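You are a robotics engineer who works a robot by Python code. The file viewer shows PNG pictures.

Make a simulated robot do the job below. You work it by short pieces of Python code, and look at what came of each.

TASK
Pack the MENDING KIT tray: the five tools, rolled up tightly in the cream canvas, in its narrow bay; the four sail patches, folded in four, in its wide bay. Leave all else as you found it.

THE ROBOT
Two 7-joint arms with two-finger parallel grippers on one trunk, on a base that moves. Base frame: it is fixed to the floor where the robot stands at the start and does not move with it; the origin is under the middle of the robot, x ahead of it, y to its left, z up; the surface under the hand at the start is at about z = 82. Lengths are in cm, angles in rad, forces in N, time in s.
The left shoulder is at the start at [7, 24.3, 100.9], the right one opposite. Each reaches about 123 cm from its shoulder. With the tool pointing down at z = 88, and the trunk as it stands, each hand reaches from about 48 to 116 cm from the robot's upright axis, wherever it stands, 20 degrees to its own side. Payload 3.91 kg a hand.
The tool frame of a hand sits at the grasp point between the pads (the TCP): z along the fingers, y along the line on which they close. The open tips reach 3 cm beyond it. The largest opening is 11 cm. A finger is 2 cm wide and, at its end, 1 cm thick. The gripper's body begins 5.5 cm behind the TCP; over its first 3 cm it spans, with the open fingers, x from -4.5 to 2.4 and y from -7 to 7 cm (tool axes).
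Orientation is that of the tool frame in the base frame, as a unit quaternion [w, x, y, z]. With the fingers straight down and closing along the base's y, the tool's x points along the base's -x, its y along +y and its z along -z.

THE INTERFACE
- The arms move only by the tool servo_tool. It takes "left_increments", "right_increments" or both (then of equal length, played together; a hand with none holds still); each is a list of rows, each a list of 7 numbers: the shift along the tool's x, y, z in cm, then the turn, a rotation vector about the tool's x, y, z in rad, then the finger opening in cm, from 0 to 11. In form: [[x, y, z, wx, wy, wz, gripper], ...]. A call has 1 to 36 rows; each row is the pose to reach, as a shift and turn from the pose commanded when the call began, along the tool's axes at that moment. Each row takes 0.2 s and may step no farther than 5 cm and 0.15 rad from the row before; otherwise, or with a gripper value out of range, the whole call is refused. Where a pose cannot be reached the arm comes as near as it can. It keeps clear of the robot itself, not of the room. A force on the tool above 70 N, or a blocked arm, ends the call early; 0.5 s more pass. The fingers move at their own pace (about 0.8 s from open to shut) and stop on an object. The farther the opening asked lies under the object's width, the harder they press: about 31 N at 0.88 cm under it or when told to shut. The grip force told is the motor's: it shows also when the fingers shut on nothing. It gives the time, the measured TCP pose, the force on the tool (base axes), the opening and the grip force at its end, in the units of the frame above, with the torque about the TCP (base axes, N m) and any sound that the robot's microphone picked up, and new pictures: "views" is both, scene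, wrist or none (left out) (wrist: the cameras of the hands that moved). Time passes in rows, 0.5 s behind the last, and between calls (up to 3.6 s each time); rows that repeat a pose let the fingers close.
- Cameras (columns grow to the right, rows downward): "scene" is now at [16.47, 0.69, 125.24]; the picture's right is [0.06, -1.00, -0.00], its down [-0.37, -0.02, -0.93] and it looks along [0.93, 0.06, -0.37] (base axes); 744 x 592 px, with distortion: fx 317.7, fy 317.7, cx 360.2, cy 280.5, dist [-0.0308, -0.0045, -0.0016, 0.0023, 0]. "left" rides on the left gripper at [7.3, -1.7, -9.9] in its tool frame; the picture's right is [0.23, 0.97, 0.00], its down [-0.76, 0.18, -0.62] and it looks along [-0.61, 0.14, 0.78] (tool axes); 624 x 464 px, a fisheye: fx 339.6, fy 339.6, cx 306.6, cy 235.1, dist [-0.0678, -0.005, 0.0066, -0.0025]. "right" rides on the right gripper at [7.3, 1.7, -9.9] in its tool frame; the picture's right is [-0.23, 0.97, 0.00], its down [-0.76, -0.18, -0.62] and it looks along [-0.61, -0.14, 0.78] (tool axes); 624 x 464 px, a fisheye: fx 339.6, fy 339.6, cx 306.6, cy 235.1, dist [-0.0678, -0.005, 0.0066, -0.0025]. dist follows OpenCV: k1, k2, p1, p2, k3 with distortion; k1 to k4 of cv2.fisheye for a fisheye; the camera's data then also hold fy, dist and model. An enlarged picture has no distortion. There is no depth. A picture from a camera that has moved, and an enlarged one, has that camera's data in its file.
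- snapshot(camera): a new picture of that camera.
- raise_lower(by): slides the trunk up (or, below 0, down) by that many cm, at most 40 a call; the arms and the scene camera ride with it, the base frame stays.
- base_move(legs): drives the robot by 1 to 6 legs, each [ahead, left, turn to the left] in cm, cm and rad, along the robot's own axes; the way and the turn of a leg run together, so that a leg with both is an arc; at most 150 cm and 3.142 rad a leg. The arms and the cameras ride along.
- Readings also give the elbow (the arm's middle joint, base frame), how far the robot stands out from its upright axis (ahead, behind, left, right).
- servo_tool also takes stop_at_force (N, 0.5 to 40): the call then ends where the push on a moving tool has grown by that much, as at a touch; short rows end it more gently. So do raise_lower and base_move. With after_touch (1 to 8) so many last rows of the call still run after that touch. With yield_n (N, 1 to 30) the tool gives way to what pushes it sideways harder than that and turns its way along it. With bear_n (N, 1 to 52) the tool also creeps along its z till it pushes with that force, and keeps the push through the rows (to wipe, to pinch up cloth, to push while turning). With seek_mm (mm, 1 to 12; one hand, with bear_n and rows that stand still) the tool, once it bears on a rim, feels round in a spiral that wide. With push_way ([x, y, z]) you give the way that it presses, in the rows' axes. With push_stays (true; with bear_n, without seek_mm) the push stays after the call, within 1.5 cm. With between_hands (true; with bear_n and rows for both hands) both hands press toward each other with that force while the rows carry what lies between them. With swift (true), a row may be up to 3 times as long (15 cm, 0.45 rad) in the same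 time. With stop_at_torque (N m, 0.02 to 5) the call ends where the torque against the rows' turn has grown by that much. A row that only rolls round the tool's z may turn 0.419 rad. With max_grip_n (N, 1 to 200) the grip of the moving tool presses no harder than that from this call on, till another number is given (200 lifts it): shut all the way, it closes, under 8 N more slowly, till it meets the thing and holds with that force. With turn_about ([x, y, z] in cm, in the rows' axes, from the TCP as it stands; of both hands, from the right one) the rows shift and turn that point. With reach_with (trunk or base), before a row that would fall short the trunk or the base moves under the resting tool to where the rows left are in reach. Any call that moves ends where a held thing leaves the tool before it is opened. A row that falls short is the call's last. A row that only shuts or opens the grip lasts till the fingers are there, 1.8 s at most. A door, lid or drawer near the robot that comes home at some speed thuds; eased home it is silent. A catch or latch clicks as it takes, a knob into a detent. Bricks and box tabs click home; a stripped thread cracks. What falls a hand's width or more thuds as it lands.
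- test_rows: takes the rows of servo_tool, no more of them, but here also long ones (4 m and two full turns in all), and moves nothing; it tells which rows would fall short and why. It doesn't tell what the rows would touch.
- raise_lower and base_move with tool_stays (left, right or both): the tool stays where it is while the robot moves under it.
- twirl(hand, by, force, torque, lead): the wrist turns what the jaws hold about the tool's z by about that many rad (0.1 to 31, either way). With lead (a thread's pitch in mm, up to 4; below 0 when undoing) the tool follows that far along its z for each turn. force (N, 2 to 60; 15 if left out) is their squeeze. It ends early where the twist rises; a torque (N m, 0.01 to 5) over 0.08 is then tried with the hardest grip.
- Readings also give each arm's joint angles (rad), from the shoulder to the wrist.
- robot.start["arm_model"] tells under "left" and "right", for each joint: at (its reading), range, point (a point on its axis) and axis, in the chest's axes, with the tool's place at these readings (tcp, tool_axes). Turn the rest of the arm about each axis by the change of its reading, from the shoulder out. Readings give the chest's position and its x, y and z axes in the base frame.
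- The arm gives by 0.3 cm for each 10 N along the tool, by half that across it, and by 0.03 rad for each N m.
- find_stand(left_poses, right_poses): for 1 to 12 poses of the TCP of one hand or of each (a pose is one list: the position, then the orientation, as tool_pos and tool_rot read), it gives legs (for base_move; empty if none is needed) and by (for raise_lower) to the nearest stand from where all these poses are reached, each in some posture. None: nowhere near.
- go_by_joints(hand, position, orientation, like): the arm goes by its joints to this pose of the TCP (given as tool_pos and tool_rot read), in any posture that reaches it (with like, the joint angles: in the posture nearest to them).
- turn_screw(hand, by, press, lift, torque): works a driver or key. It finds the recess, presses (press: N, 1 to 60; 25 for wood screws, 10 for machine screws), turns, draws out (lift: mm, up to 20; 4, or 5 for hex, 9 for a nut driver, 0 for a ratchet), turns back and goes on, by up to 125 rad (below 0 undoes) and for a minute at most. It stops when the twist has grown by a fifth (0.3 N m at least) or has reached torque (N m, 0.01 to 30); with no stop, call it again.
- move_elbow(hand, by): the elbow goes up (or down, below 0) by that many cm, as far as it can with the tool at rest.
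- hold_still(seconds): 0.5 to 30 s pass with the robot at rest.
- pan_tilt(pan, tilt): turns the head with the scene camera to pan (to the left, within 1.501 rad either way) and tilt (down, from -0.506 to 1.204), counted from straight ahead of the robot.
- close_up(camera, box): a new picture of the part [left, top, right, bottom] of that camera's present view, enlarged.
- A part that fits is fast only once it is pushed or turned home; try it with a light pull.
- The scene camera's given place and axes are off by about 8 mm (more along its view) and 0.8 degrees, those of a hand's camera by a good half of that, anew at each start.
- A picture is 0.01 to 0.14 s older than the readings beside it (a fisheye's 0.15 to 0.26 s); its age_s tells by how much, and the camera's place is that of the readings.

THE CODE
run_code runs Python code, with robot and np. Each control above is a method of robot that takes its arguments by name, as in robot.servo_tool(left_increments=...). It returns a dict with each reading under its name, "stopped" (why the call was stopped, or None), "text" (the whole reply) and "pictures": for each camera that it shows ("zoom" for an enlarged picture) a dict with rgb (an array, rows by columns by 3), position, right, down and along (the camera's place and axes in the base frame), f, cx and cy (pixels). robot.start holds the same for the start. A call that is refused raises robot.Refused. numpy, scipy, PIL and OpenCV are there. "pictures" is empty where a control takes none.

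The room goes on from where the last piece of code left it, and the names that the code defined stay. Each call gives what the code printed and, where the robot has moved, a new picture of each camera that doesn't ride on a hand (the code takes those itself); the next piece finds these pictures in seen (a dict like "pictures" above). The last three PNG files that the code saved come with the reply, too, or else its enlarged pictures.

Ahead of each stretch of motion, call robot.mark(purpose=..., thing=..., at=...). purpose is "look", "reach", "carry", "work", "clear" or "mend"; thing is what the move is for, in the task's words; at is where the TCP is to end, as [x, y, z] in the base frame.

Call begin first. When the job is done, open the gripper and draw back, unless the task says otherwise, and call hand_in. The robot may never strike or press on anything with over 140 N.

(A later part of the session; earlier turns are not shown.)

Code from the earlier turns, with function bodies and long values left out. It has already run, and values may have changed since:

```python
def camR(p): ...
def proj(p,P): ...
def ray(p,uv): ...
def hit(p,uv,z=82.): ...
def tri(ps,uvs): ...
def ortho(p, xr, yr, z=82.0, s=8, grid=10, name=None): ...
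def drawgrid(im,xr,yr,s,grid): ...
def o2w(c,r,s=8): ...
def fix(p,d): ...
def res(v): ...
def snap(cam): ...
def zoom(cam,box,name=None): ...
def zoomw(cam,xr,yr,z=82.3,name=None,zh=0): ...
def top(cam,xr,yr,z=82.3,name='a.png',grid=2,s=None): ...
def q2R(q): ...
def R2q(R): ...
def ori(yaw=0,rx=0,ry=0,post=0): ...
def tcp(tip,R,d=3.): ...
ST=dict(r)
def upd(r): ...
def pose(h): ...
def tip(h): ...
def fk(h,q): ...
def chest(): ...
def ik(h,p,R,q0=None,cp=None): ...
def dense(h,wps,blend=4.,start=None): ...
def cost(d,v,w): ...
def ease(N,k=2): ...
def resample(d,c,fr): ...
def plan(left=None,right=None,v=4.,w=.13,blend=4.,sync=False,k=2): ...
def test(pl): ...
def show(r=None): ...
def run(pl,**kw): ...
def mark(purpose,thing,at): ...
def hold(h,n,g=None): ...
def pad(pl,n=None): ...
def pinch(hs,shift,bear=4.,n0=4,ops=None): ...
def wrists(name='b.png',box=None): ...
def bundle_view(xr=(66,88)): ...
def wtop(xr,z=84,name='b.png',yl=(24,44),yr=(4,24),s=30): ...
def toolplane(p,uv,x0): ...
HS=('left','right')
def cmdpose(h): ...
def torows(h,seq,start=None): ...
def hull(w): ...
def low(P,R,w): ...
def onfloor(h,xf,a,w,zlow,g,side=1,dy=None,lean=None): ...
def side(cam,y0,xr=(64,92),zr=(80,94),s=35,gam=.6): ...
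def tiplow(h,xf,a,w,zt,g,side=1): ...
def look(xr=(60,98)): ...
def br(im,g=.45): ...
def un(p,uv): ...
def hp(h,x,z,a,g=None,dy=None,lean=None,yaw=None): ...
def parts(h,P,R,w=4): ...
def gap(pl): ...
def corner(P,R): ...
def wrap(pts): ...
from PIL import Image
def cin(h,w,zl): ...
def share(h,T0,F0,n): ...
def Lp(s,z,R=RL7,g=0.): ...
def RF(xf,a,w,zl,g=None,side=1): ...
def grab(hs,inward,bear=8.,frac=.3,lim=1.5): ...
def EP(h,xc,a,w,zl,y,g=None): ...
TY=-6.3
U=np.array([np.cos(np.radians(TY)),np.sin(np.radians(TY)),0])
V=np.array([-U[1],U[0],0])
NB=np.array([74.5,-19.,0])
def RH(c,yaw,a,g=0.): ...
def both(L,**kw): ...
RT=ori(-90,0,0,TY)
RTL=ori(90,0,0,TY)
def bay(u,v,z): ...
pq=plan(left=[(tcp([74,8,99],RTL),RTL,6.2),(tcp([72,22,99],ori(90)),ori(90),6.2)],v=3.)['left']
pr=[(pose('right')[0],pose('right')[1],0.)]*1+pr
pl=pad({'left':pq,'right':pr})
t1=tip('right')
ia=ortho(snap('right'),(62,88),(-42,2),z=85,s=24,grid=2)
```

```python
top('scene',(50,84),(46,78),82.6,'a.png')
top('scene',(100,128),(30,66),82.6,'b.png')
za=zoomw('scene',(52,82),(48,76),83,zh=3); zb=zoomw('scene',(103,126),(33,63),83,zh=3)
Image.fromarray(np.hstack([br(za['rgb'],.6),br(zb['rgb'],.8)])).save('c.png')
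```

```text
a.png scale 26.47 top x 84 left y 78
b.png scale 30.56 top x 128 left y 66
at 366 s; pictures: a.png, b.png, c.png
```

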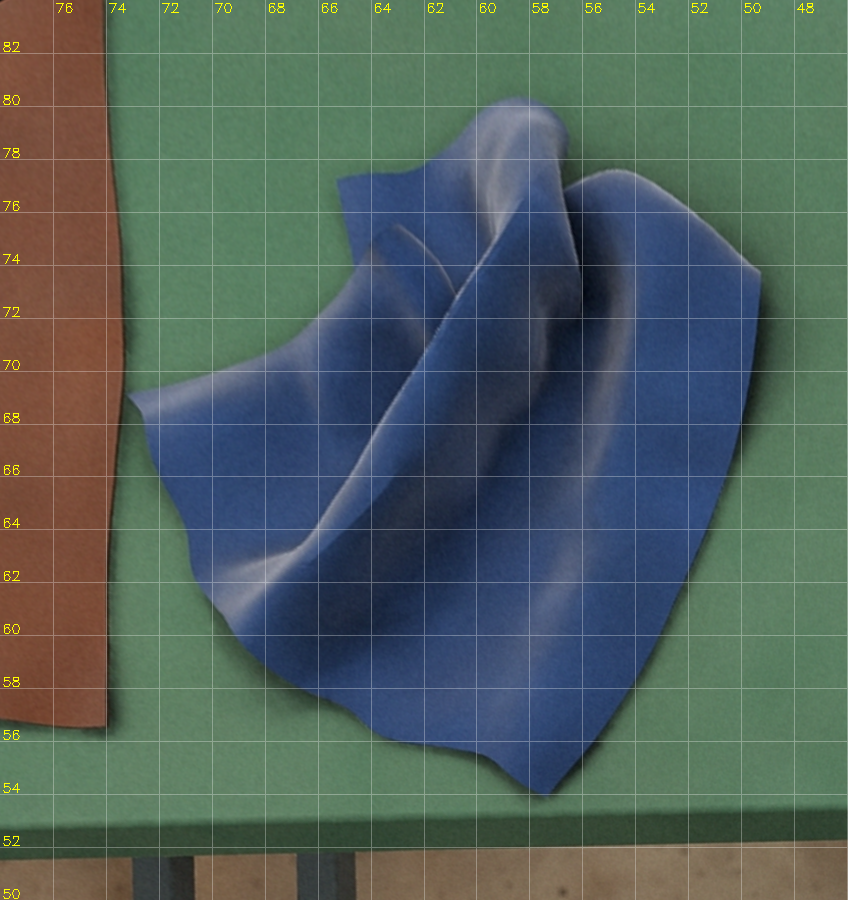

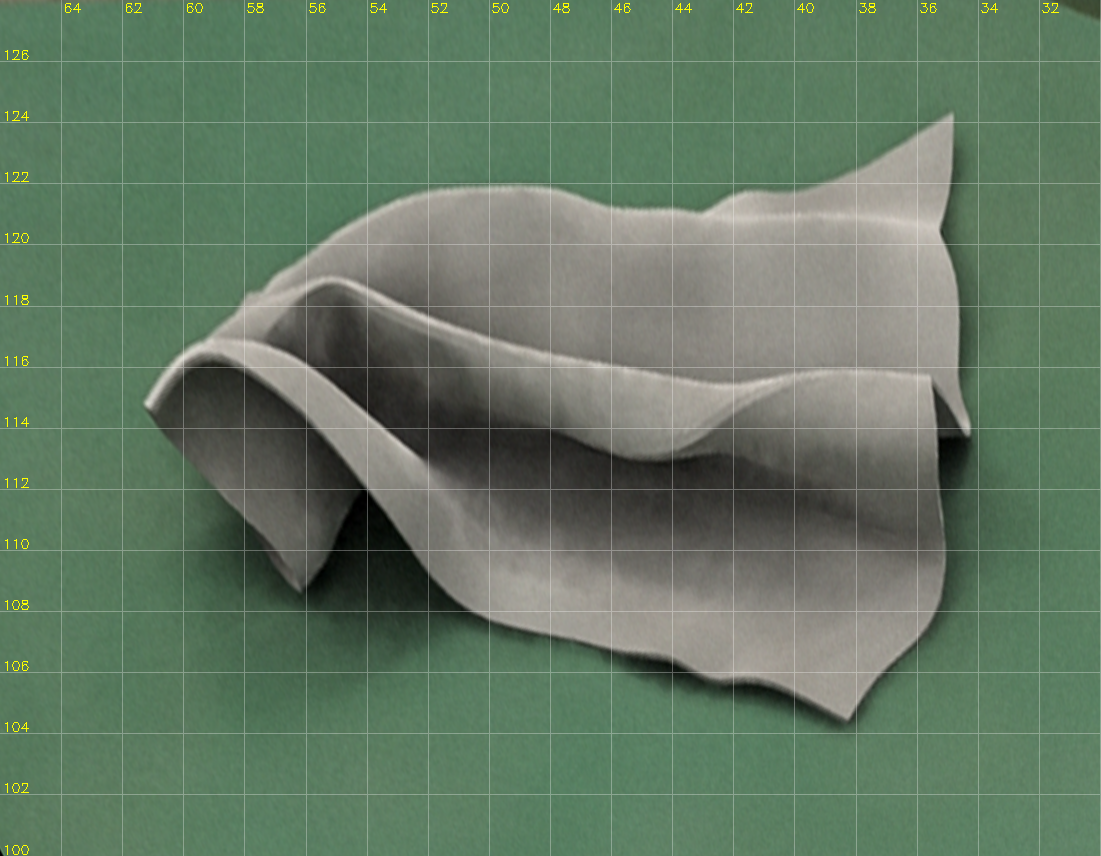

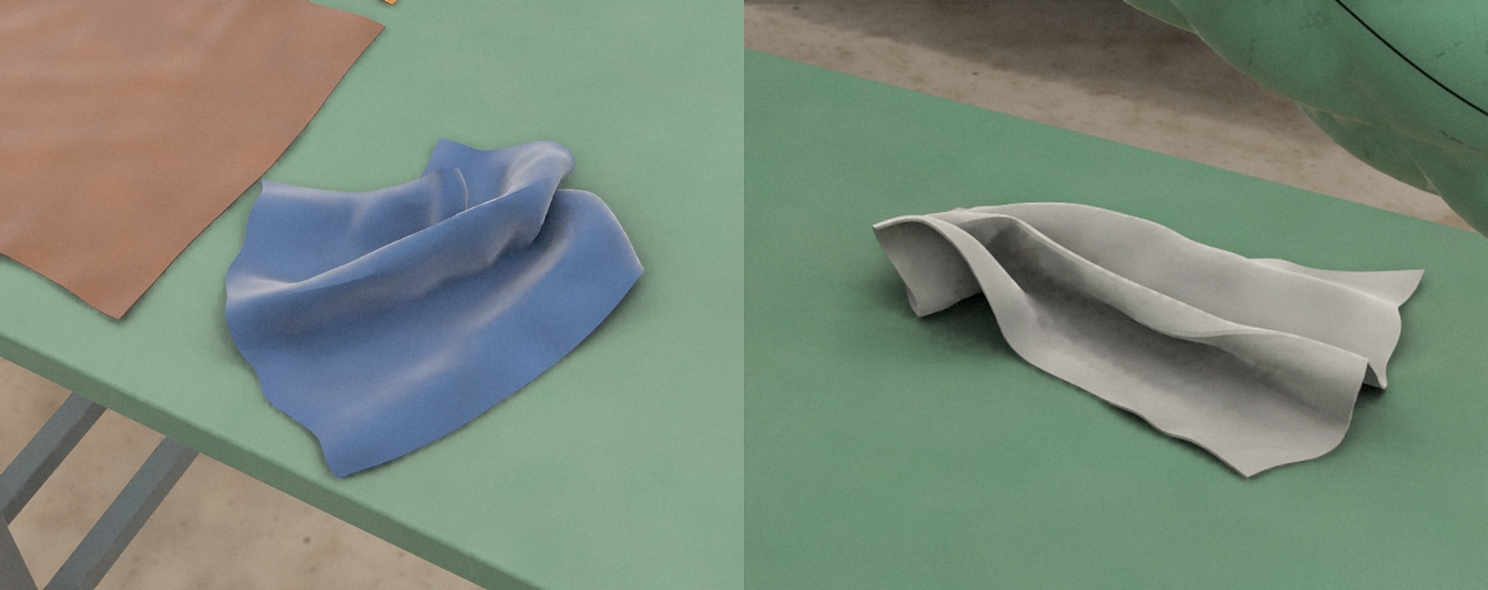

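```python
def PQ(t,R):
    q=R.as_quat(); return [float(x) for x in tcp(t,R)]+[float(q[3]),float(q[0]),float(q[1]),float(q[2])]
Lp_=[PQ([70.3,100,82.2],ori(90)),PQ([101.6,101,82.2],ori(90)),PQ([78,42,82.2],ori(90)),PQ([113,59,82.2],ori(90))]
Rp_=[PQ([70.7,76.2,82.2],ori(-90)),PQ([101.6,77,82.2],ori(-90)),PQ([102,-38,84],ori(0)),PQ([122,37,82.2],ori(-90)),PQ([56,58,82.2],ori(-90))]
r=robot.find_stand(left_poses=Lp_,right_poses=Rp_); print(r['text'][:600])
print({k:v for k,v in ST.items() if any(s in k for s in('robot','base','stand','heading'))})
```

```text
legs: [[37.5, 7.5, 0.0], [0.0, 0.0, 0.262]]
by: 0.0
{'robot x, y, heading': [7.95, 24.52, 0.006], 'stands out': [71.0, 27.0, 52.0, 83.0]}
at 366 s; pictures: scene
```

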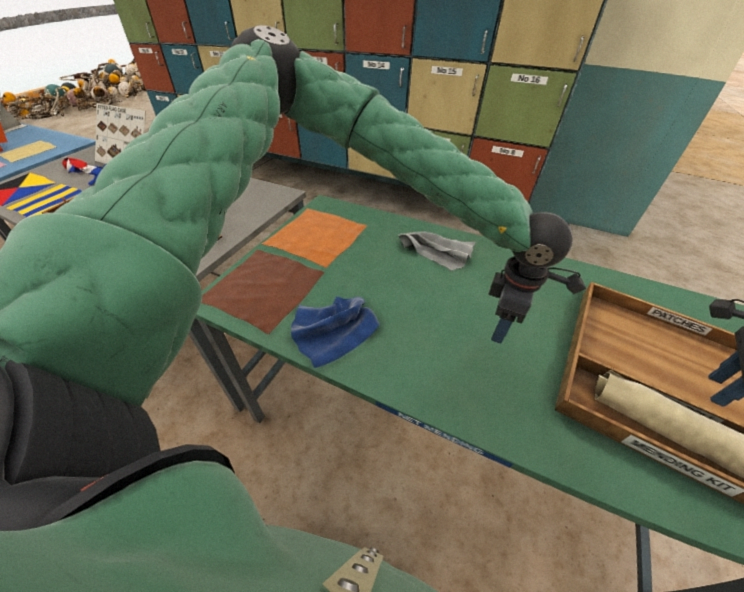

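```python
B0=np.array(ST['robot x, y, heading'])
def okat(h,P,bx,by):
    q=list(P); q[0]-=bx-B0[0]; q[1]-=by-B0[1]
    r=robot.find_stand(**{h+'_poses':[q]})
    return 'Y' if (r.get('legs')==[] and abs(r.get('by') or 0)<1) else ('t%+d'%r['by'] if r.get('legs')==[] else 'n')
for bx,by in [(20,45),(20,55),(16,62),(22,36)]:
    print((bx,by),'L',[okat('left',P,bx,by) for P in Lp_],'R',[okat('right',P,bx,by) for P in Rp_+[PQ([89,-30,84],ori(0)),PQ([102,-28,84],ori(0,25))]])
```

```text
(20, 45) L ['Y', 't-10', 'Y', 'n'] R ['Y', 'n', 'n', 'n', 'Y', 'Y', 'n']
(20, 55) L ['Y', 'Y', 'Y', 'n'] R ['Y', 'n', 'n', 'n', 'Y', 'n', 'n']
(16, 62) L ['Y', 'Y', 'Y', 'n'] R ['Y', 'n', 'n', 'n', 'Y', 'n', 'n']
(22, 36) L ['Y', 'n', 'Y', 'n'] R ['Y', 'n', 'n', 'n', 'Y', 'Y', 'n']
at 366 s; pictures: scene
```

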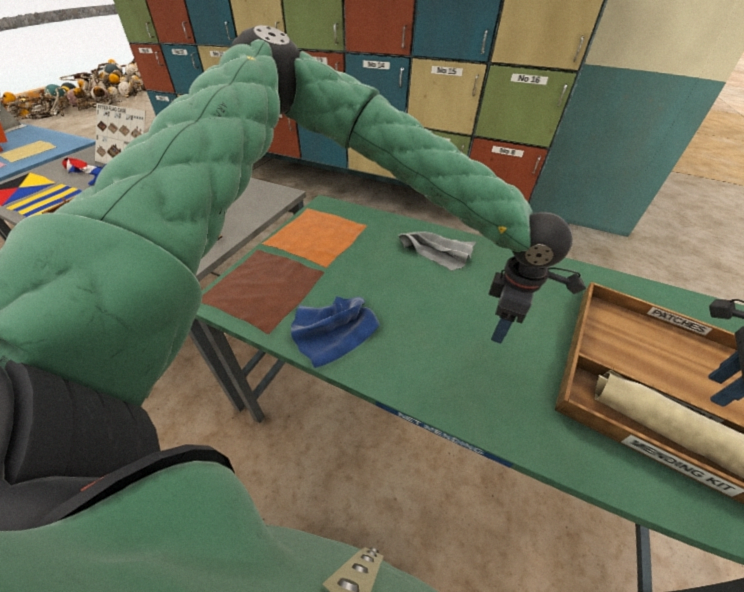

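```python
def okrow(h,t,R,bx,by):
    P=tcp(t,R)-[bx-B0[0],by-B0[1],0]
    r=robot.test_rows(**{h+'_increments':torows(h,[(P+[0,0,8],R,4.),(P,R,4.)])})
    return 'Y' if r['text'].startswith('every row') else r['text'][:90].replace('\n',' ')
LT=[([70.3,100,82.2],ori(90)),([101.6,101,82.2],ori(90)),([113,59,82.2],ori(90))]
RTs=[([70.7,76.2,82.2],ori(-90)),([101.6,77,82.2],ori(-90)),([102,-30,84],ori(0)),([121,37,82.2],ori(-90)),([56,58,82.2],ori(-90)),([89,-30,84],ori(0))]
for bx,by in [(20,45),(22,38)]:
    print((bx,by)); 
    for t,R in LT: print('  L',t,okrow('left',t,R,bx,by))
    for t,R in RTs: print('  R',t,okrow('right',t,R,bx,by))
```

```text
(20, 45)
  L [70.3, 100, 82.2] Y
  L [101.6, 101, 82.2] Y
  L [113, 59, 82.2] Y
  R [70.7, 76.2, 82.2] right hand would fall short: row 1, 2 (row 1: the arm would meet the other arm; short by 4
  R [101.6, 77, 82.2] right hand would fall short: row 1, 2 (row 1: the arm would meet the other arm; short by 4
  R [102, -30, 84] right hand would fall short: row 1, 2 (row 1: joint 7 at its end (1 is at the shoulder); s
  R [121, 37, 82.2] Y
  R [56, 58, 82.2] Y
  R [89, -30, 84] right hand would fall short: row 2 (row 2: joint 7 at its end (1 is at the shoulder); shor
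(22, 38)
  L [70.3, 100, 82.2] Y
  L [101.6, 101, 82.2] Y
  L [113, 59, 82.2] Y
  R [70.7, 76.2, 82.2] right hand would fall short: row 1, 2 (row 1: the arm would meet the other arm; short by 4
  R [101.6, 77, 82.2] right hand would fall short: row 1, 2 (row 1: the arm would meet the other arm; short by 5
  R [102, -30, 84] Y
  R [121, 37, 82.2] Y
  R [56, 58, 82.2] Y
  R [89, -30, 84] Y
at 366 s; pictures: scene
```

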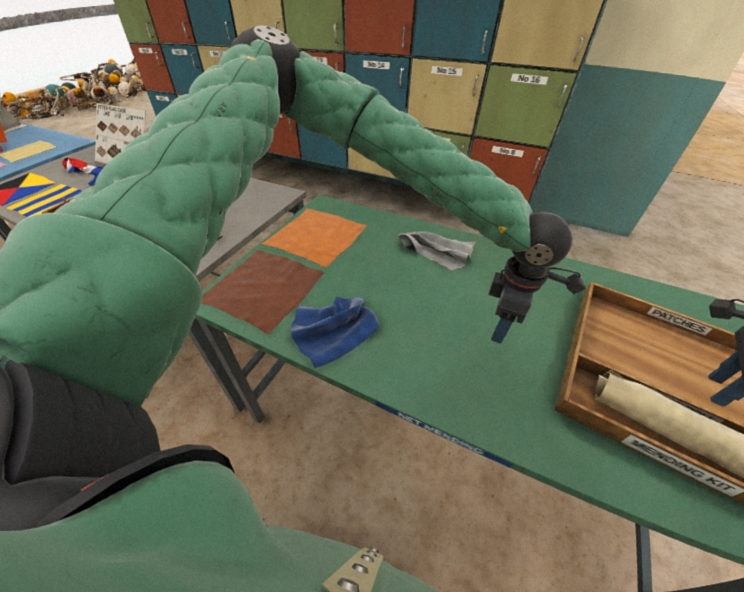

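```python
def ok2(tl,Rl,tr,Rr_,bx,by):
    d=np.array([bx-B0[0],by-B0[1],0]); Pl=tcp(tl,Rl)-d; Pr=tcp(tr,Rr_)-d
    r=robot.test_rows(left_increments=torows('left',[(Pl+[0,0,10],Rl,4.),(Pl,Rl,4.)]),right_increments=torows('right',[(Pr+[0,0,10],Rr_,4.),(Pr,Rr_,4.)]))
    return 'Y' if r['text'].startswith('every row') else r['text'][:200].replace('\n',' ')
for bx,by in [(20,45),(22,40),(18,52)]:
    print((bx,by))
    print('  brown',ok2([70.3,100,82.2],ori(90),[70.7,76.2,82.2],ori(-90),bx,by))
    print('  orange',ok2([101.6,101,82.2],ori(90),[101.6,77,82.2],ori(-90),bx,by))
    print('  blue',ok2([68,72,82.2],ori(90,0,0,-45),[56,58,82.2],ori(-90,0,0,-45),bx,by))
    for t in([102,-33,84],[89,-33,84]): print('  tray',t,okrow('right',t,ori(-170),bx,by),okrow('right',t,ori(-96),bx,by))
```

```text
(20, 45)
  brown Y
  orange Y
  blue Y
  tray [102, -33, 84] Y Y
  tray [89, -33, 84] Y Y
(22, 40)
  brown Y
  orange Y
  blue Y
  tray [102, -33, 84] Y Y
  tray [89, -33, 84] Y Y
(18, 52)
  brown Y
  orange Y
  blue Y
  tray [102, -33, 84] Y Y
  tray [89, -33, 84] Y Y
at 366 s; pictures: scene
```

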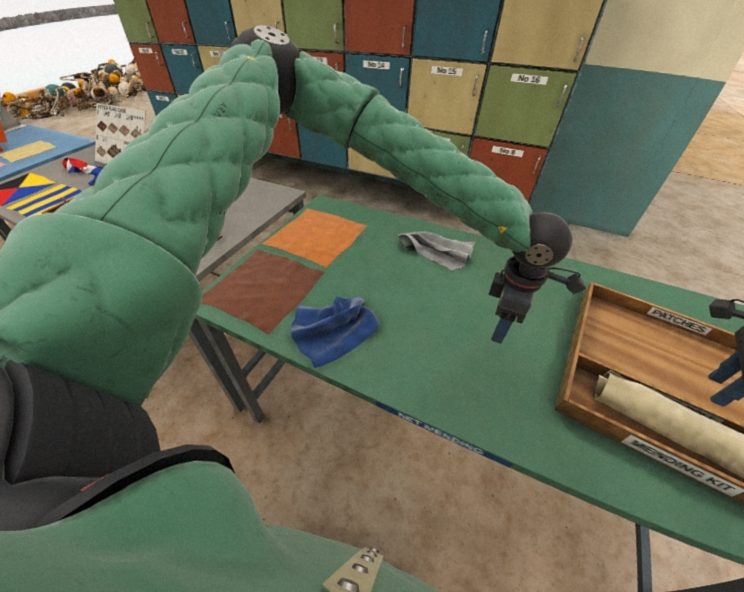

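```python
mark('reach','brown sail patch',[70.5,88,88])
r=upd(robot.base_move(legs=[[11.2,22.4,0]])); print(r['robot x, y, heading'],r['stopped'])
RP={'left':ori(90),'right':ori(-90)}
C={'left':np.array([70.4,100.0,82.]),'right':np.array([70.8,76.2,82.])}
pl=plan(**{h:[(tcp(C[h]+[1,-3,14],RP[h]),RP[h],4.),(tcp(C[h]+[0,0,5],RP[h]),RP[h],4.)] for h in HS},v=4.5,blend=5.,sync=True,k=3)
print(len(pl['left']),gap(pl).min(),test(pl)['text'][:200])
r=run(pl)
top('scene',(50,90),(68,108),82.1,'a.png')
wtop((52,90),82.1,'b.png',yl=(88,108),yr=(68,88),s=24)
```

```text
[19.75, 46.22, -0.008] None
20 5.8 every row is in reach
t 373.5 l tip [70.33 99.84 86.97] open 4.03 grip 0.0 F [0.0, -0.3, 0.0] | r tip [70.73 76.13 86.88] open 4.00 grip 0.1 F [-0.3, -0.1, 0.0] stopped: None
    ["left joints allow a turn about the tool's z of: [2.094, -3.84]", "right joints allow a turn about the tool's z of: [3.142, -3.142]"]
a.png scale 22.5 top x 90 left y 108
at 373 s; pictures: scene, a.png, b.png
```

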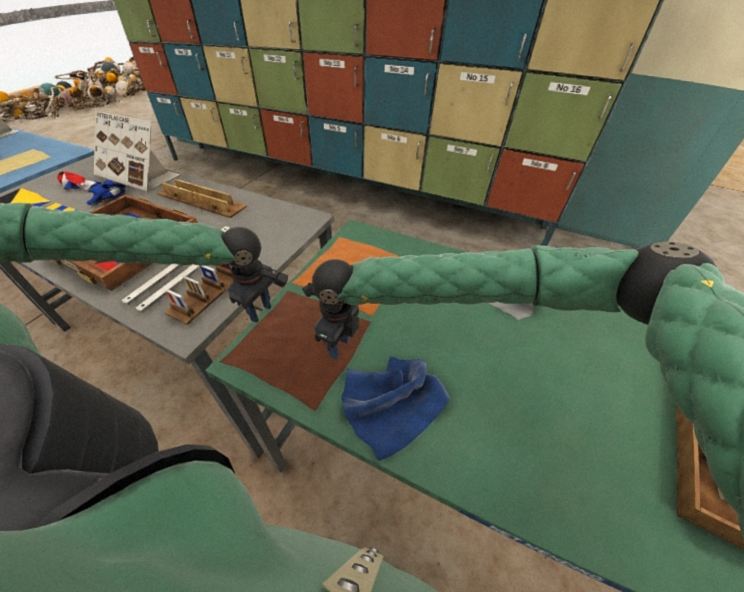

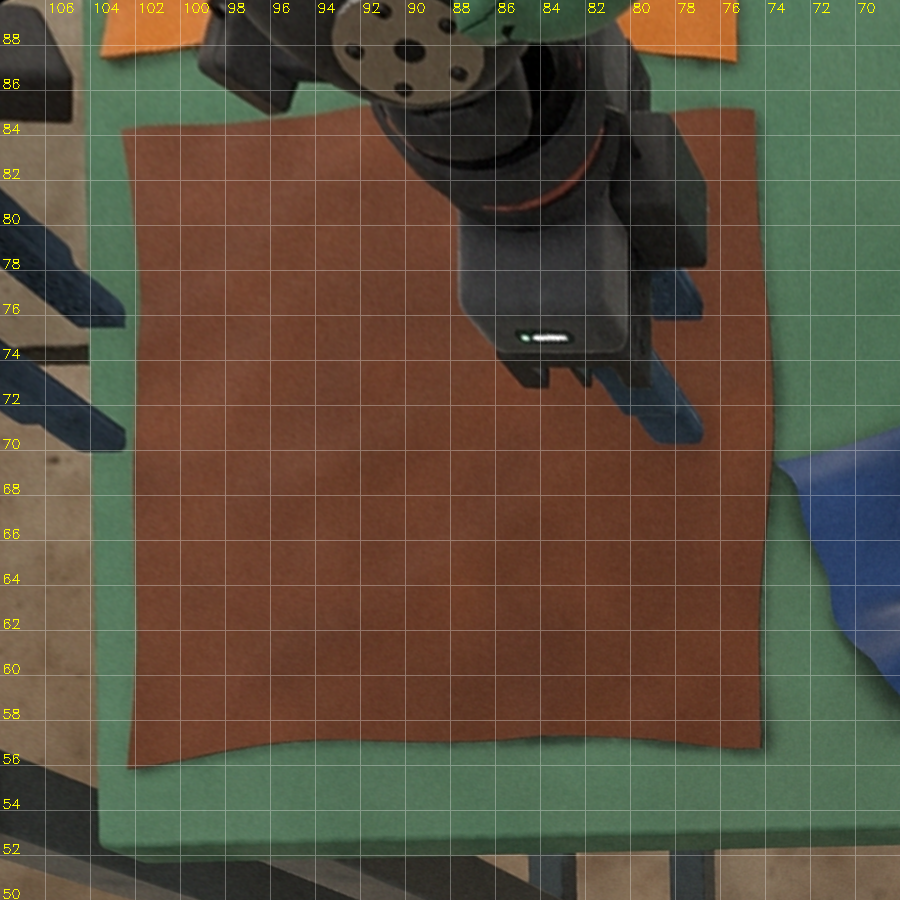

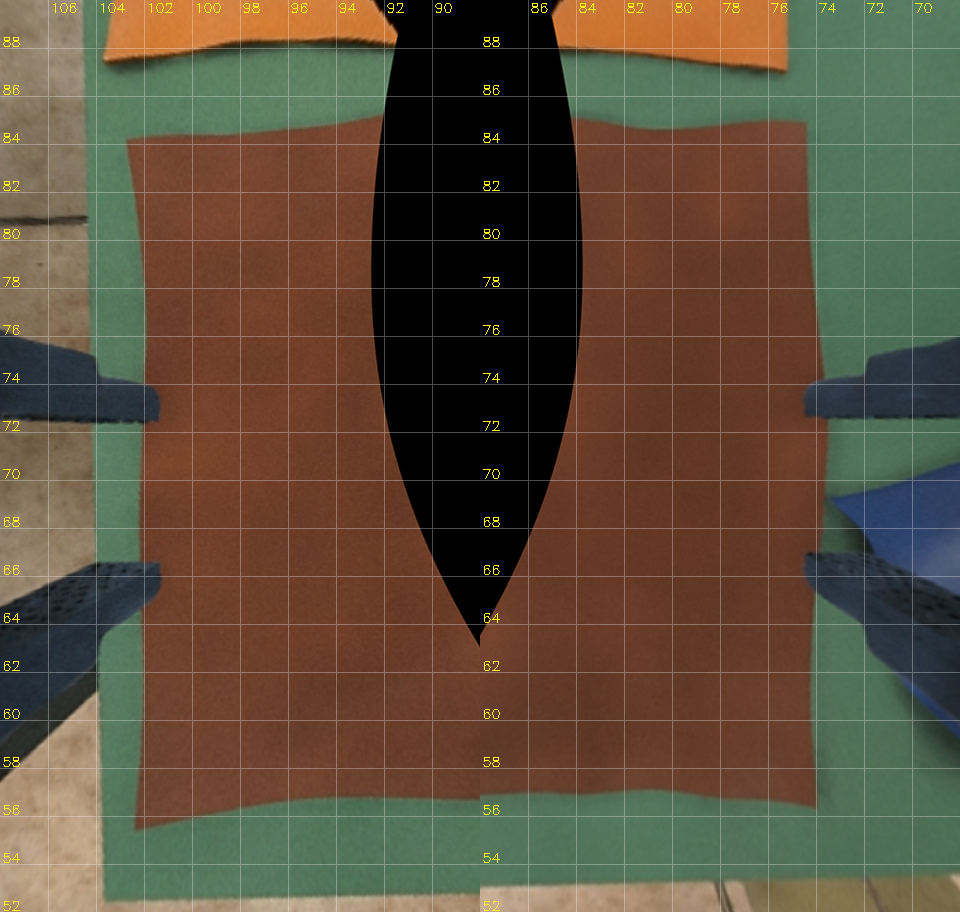

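```python
C={'left':np.array([70.1,99.9,82.]),'right':np.array([70.75,75.9,82.])}
r=run(plan(**{h:[(tcp(C[h]+[0,0,.55],RP[h]),RP[h],4.)] for h in HS},v=1.6))
r=grab(HS,{h:np.array([1.,0,0]) for h in HS},frac=0)
wrists('b.png')
```

```text
t 374.9 l tip [70.09 99.86 82.58] open 4.03 grip 0.0 F [0.2, -0.3, 0.1] | r tip [70.78 75.85 82.59] open 4.00 grip 0.0 F [0.3, 0.4, 0.0] stopped: None
    ["left joints allow a turn about the tool's z of: [2.094, -3.84]", "right joints allow a turn about the tool's z of: [3.142, -3.142]"]
t 375.8 l tip [70.09 99.87 82.19] open 4.03 grip 0.0 F [0.7, 0.1, 6.8] | r tip [70.74 75.87 82.17] open 4.00 grip 0.1 F [-0.8, 1.4, 9.1] stopped: None
    ['left_mean force: [0.35, -0.06, 3.08]', 'right_mean force: [-0.13, 0.72, 3.5]', "left joints allow a turn about the tool's z of: [2.094, -3.84]", "right joints allow a turn about the tool's z of: [3.316, -3.142]"]
{'left': (-0.37, array([0.5, 0.4, 6.7])), 'right': (0.56, array([-1.1,  1. ,  9.1]))}
t 383.6 l tip [70.13 99.89 82.19] open 0.31 grip 7.9 F [1.0, -1.0, 7.9] | r tip [70.75 75.92 82.17] open 0.31 grip 5.9 F [-1.1, 0.1, 6.4] stopped: None
    ['left_mean force: [0.92, -0.98, 7.86]', 'right_mean force: [-0.81, 0.55, 8.02]', "left joints allow a turn about the tool's z of: [2.094, -3.84]", "right joints allow a turn about the tool's z of: [3.316, -3.142]"]
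at 384 s; pictures: scene, b.png
```

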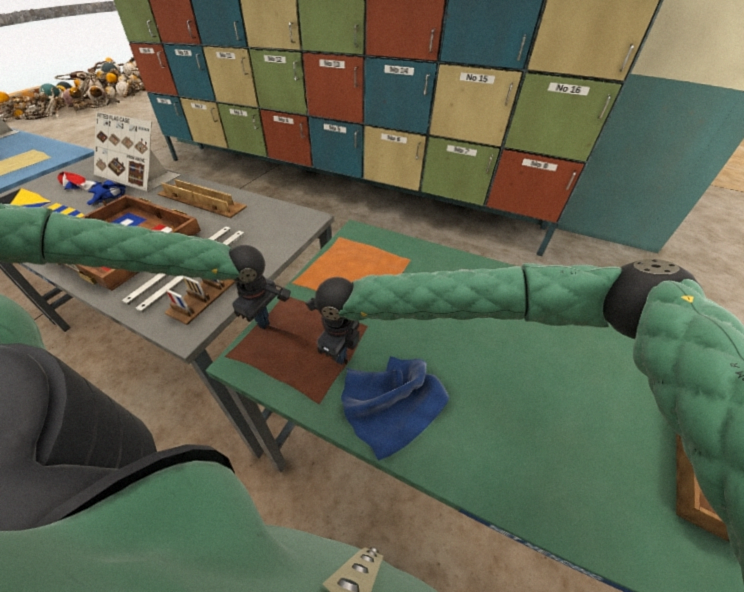

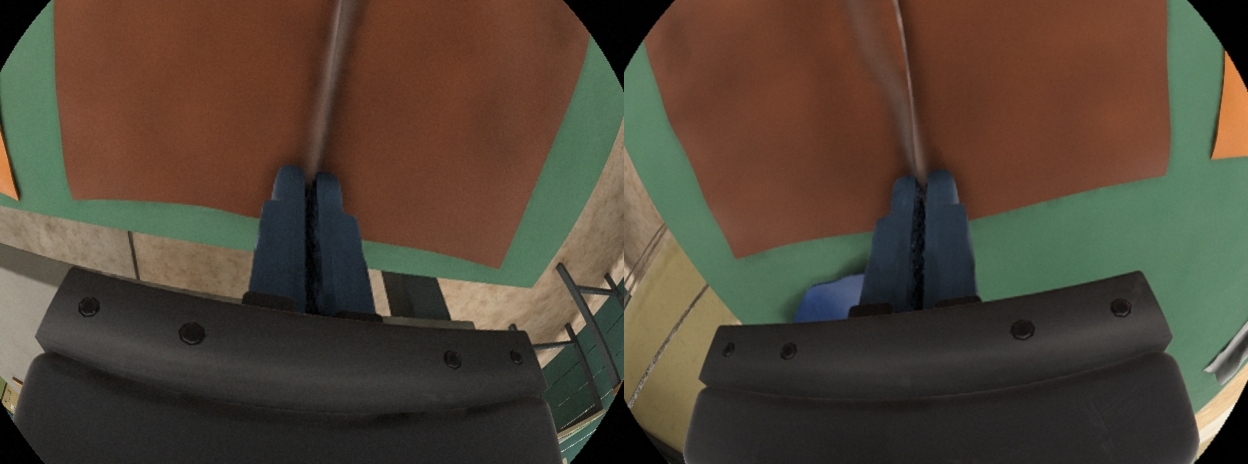

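```python
def layfold(cy,x0,L=12.2,lean=45,via=None,zc=102.):
    "carry the hanging cloth to x0,cy and lay it down away from the robot"
    c=(tip('left')+tip('right'))/2; d=tip('left')-tip('right'); y0=np.degrees(np.arctan2(-d[0],d[1]))
    W=[RH([c[0],c[1],82+L+1.5],y0*.5,0)]+[RH(x,0,0) for x in (via or [])]+[RH([x0-3,cy,82+L+3],0,0),RH([x0+1,cy,82+L-.8],0,5),RH([x0+7,cy,82+L-2.2],0,15),RH([x0+12,cy,82+L*.52],0,30),RH([x0+15.5,cy,84.6],0,lean-5),RH([x0+17.5,cy,83.3],0,lean)]
    return both(W,v=3.2,blend=3.,k=3)
SP=np.linalg.norm(tip('left')-tip('right'))/2+.1
pl=layfold(28,66,via=[[69,82,102],[64,40,102]]); print(len(pl['left']),gap(pl).min(),test(pl)['text'][:200])
mark('work','brown sail patch: fold it in two',[85.6,28,85.4])
r=run(pl)
r=upd(robot.pan_tilt(pan=-0.2,tilt=0.8))
top('scene',(60,96),(6,50),82.3,'a.png')
wrists('b.png')
```

```text
36 5.9 right hand would fall short: row 21, 22, 23, 24, 25, 26 (row 21: joint 4 at its end (1 is at the shoulder); short by 1.1 cm and 0.0 rad; another posture of the arm reaches the last pose; with reach_wi
t 388.9 l tip [ 64.28  54.85 101.94] open 0.31 grip 7.4 F [0.1, -0.5, -0.5] | r tip [ 64.52  31.59 101.73] open 0.31 grip 5.2 F [0.0, 0.4, -0.1] stopped: None
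    ['right hand out of reach, approached as far as the arm can: row 21 (row 21: joint 4 at its end (1 is at the shoulder); short by 1.1 cm and 0.0 rad)', "left joints allow a turn about the tool's z of: [3.142, -2.793]", "right joints allow a turn about the tool's z of: [2.967, -2.967]"]
a.png scale 25.0 top x 96 left y 50
at 391 s; pictures: scene, a.png, b.png
```

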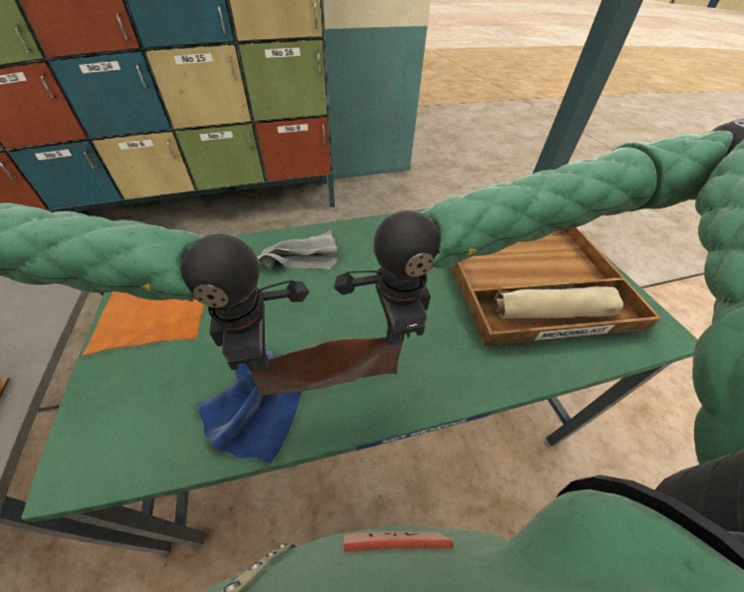

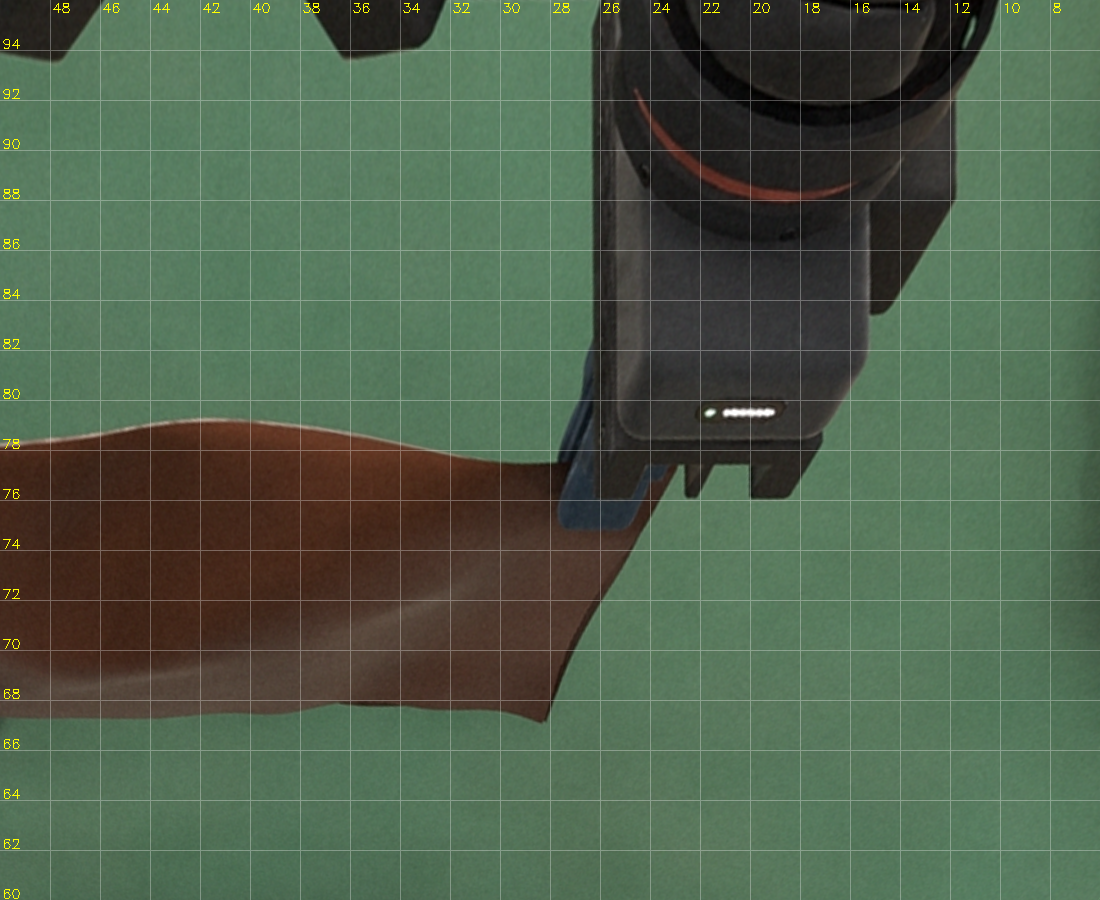

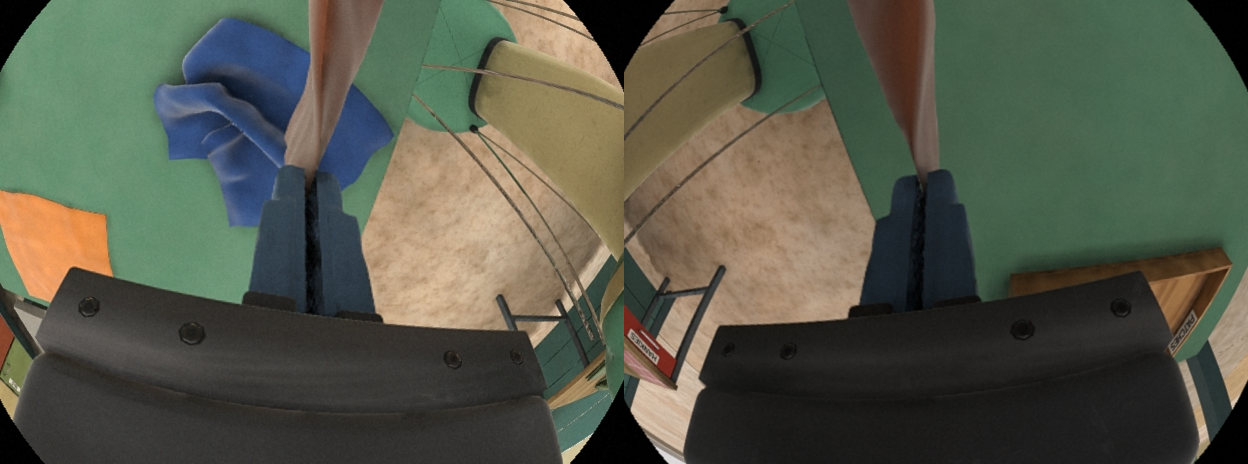

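```python
def laypath(cy,x0,L=12.2,lean=45):
    return [RH([x0-3,cy,82+L+3],0,0),RH([x0+1,cy,82+L-.8],0,5),RH([x0+7,cy,82+L-2.2],0,15),RH([x0+12,cy,82+L*.52],0,30),RH([x0+15.5,cy,84.6],0,lean-5),RH([x0+17.5,cy,83.3],0,lean)]
def go(pl,mg=2.4,**kw):
    t=test(pl)['text']; g=gap(pl).min()
    print('rows',len(next(iter(pl.values()))),'gap',g,t[:260])
    if not t.startswith('every row') or g<mg: raise RuntimeError('not run')
    return run(pl,**kw)
mark('work','brown sail patch: fold it in two',[91.6,29,85.4])
r=go(both([RH([68,36,101],0,0)]+laypath(29,72),v=3.0,blend=3.,k=3))
top('scene',(66,102),(6,50),82.3,'a.png')
wrists('b.png')
```

```text
rows 18 gap 5.3 every row is in reach
t 395.5 l tip [89.57 41.11 83.37] open 0.31 grip 7.7 F [0.7, -0.2, -0.5] | r tip [89.49 16.95 83.23] open 0.31 grip 5.7 F [0.0, 0.9, 0.1] stopped: None
    ["left joints allow a turn about the tool's z of: [2.443, -4.014]", "right joints allow a turn about the tool's z of: [4.014, -2.094]"]
a.png scale 25.0 top x 102 left y 50
at 396 s; pictures: scene, a.png, b.png
```

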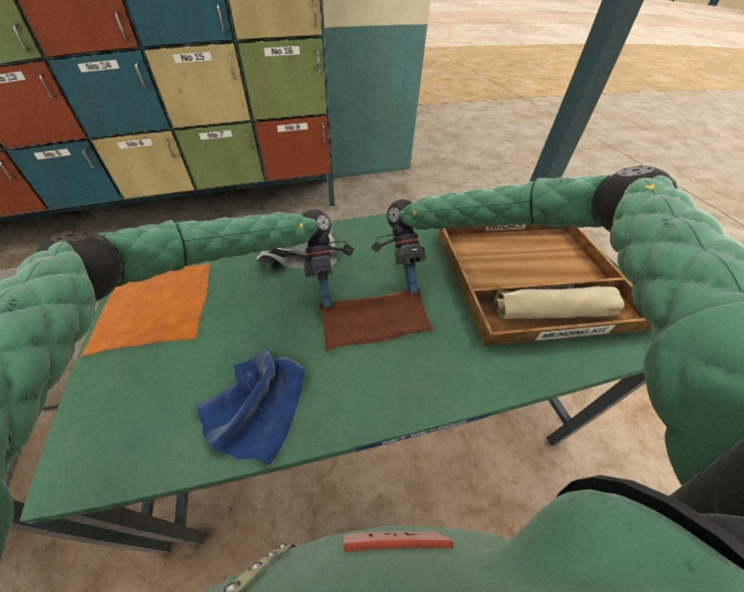

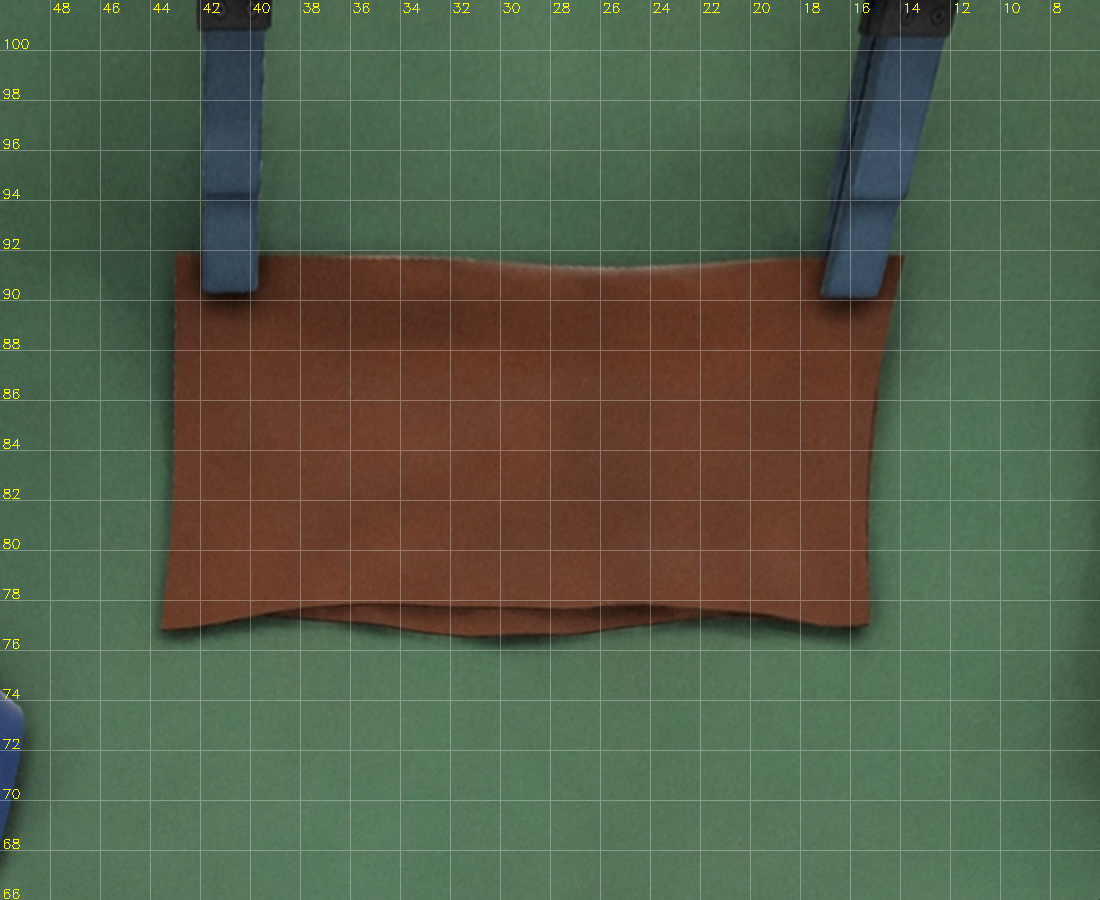

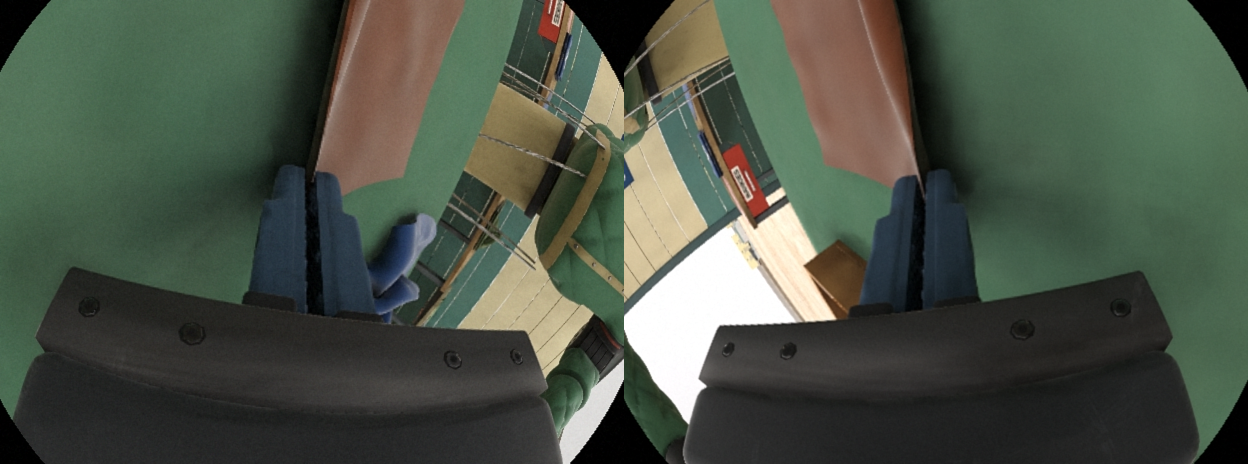

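```python
R2F=ori(-180)
def release2(cen,lpark):
    "both hands let go of the spine; right goes over the strip's centre, left toward lpark"
    out={}
    for h in HS:
        p1,R1=pose(h); bk=-R1.apply([0,0,1.])
        first=[(p1+[0,0,.3],R1,1.3),(p1+[0,0,.55]+bk*.2,R1,2.2),(p1+[0,0,.6]+bk*.6,R1,2.2)]
        if h=='left': wp=[(p1+[0,0,.6]+bk*4,R1,2.2),(tcp(lpark,ori(90)),ori(90),4.)]
        else: wp=[(p1+[0,0,.6]+bk*4,R1,2.2),(tcp([cen[0]+3,cen[1]-4,90],ori(-150,0,10)),ori(-150,0,10),5.),(tcp([cen[0],cen[1],86.5],R2F),R2F,5.)]
        s=plan(**{h:[first[-1]]+wp},v=3.2,w=.145,blend=2.5)[h]
        out[h]=first[:2]+s
    return pad(out)
cen=np.array([84.5,29.3])
mark('reach','brown sail patch, folded in two',[84.5,29.3,89.5])
r=go(release2(cen,[93,62,98]))
top('scene',(66,102),(6,50),82.3,'a.png')
ortho(snap('right'),(72,96),(11,47),z=82.4,s=28,grid=2,name='b.png')
```

```text
rows 18 gap 6.3 every row is in reach
t 400.4 l tip [92.97 61.91 98.07] open 4.00 grip 0.0 F [0.2, -0.4, -0.2] | r tip [84.49 29.24 86.54] open 5.02 grip 0.0 F [-0.2, 0.2, -0.1] stopped: None
    ["left joints allow a turn about the tool's z of: [2.443, -3.316]", "right joints allow a turn about the tool's z of: [1.745, -4.189]"]
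a.png scale 25.0 top x 102 left y 50
at 400 s; pictures: scene, a.png, b.png
```

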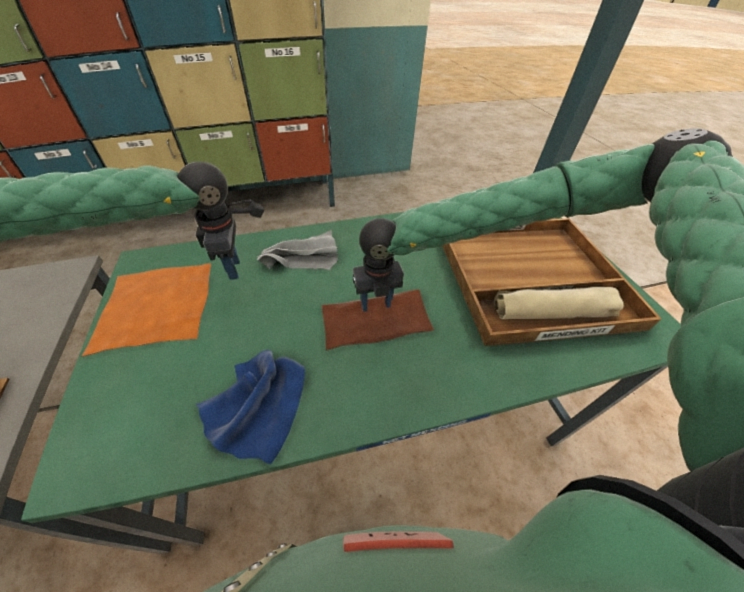

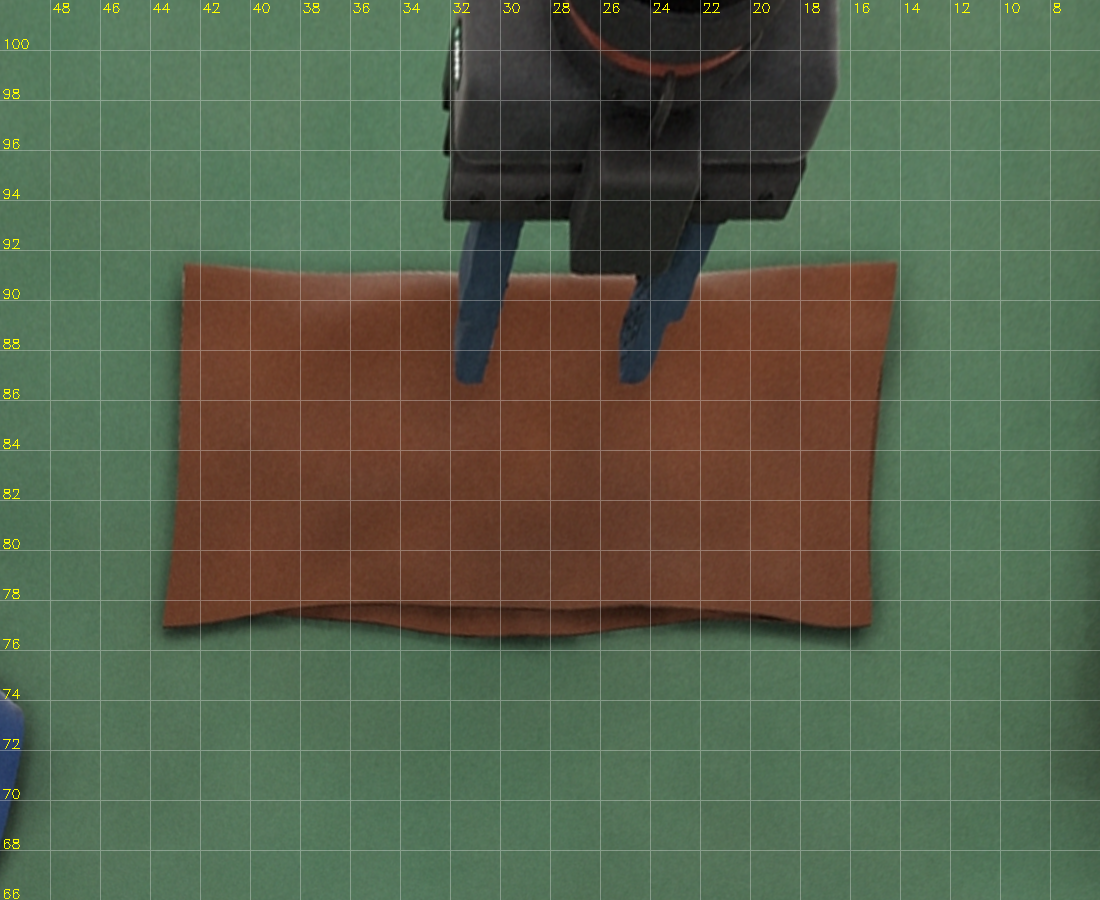

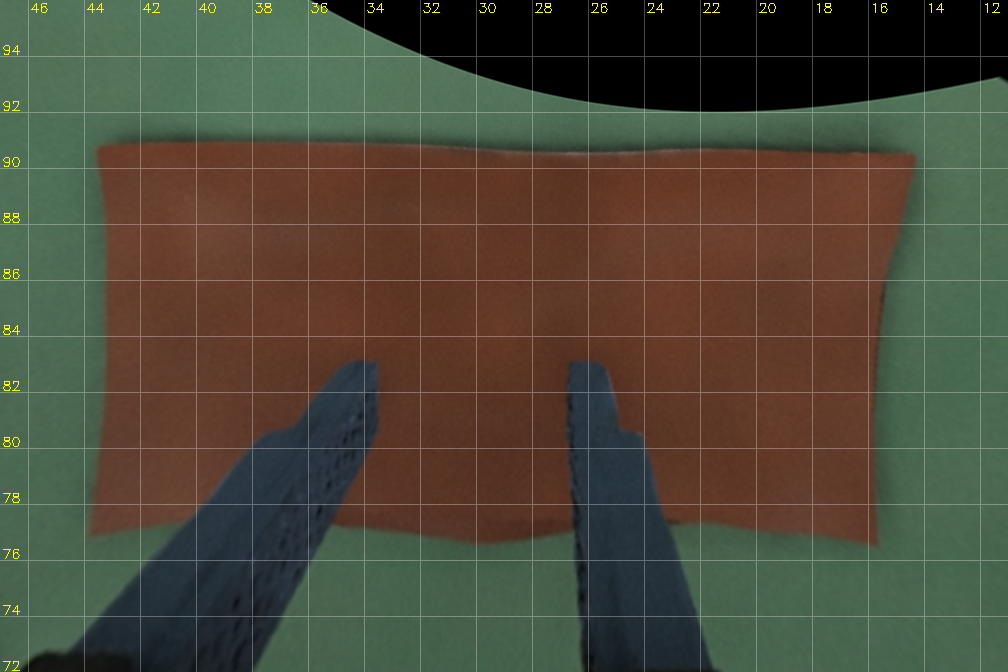

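```python
r=run(plan(right=[(tcp([84.5,29.5,82.7],R2F),R2F,5.)],v=1.6))
r=grab(['right'],{'right':np.array([0,1.,0])},bear=16,frac=0)
top('scene',(66,102),(6,50),82.3,'a.png')
Image.fromarray(br(snap('right')['rgb'],.7)).resize((936,696)).save('b.png')
```

```text
t 401.7 l tip [92.97 61.91 98.07] open 4.00 grip 0.1 F [0.4, -0.2, 0.0] | r tip [84.48 29.48 82.73] open 5.02 grip 0.0 F [0.0, 0.0, 0.0] stopped: None
    ["right joints allow a turn about the tool's z of: [1.745, -4.363]"]
t 402.9 l tip [92.99 61.92 98.01] open 4.00 grip 0.1 F [0.0, -0.5, -0.2] | r tip [84.55 29.53 82.21] open 5.02 grip 0.0 F [-4.1, -2.3, 17.9] stopped: None
    ['left_mean force: [0.21, -0.32, 0.0]', 'right_mean force: [-2.05, -1.42, 11.79]', "right joints allow a turn about the tool's z of: [1.745, -4.363]"]
{'right': (0.08, array([-4.1, -2.3, 17.9]))}
t 410.4 l tip [92.98 61.98 98.07] open 4.00 grip 0.0 F [0.0, -0.3, 0.1] | r tip [84.58 29.59 82.21] open 0.26 grip 11.5 F [1.2, 2.1, 14.3] stopped: None
    ['left_mean force: [0.08, -0.28, 0.12]', 'right_mean force: [0.54, 1.41, 15.91]', "right joints allow a turn about the tool's z of: [1.745, -4.363]"]
a.png scale 25.0 top x 102 left y 50
at 410 s; pictures: scene, a.png, b.png
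```

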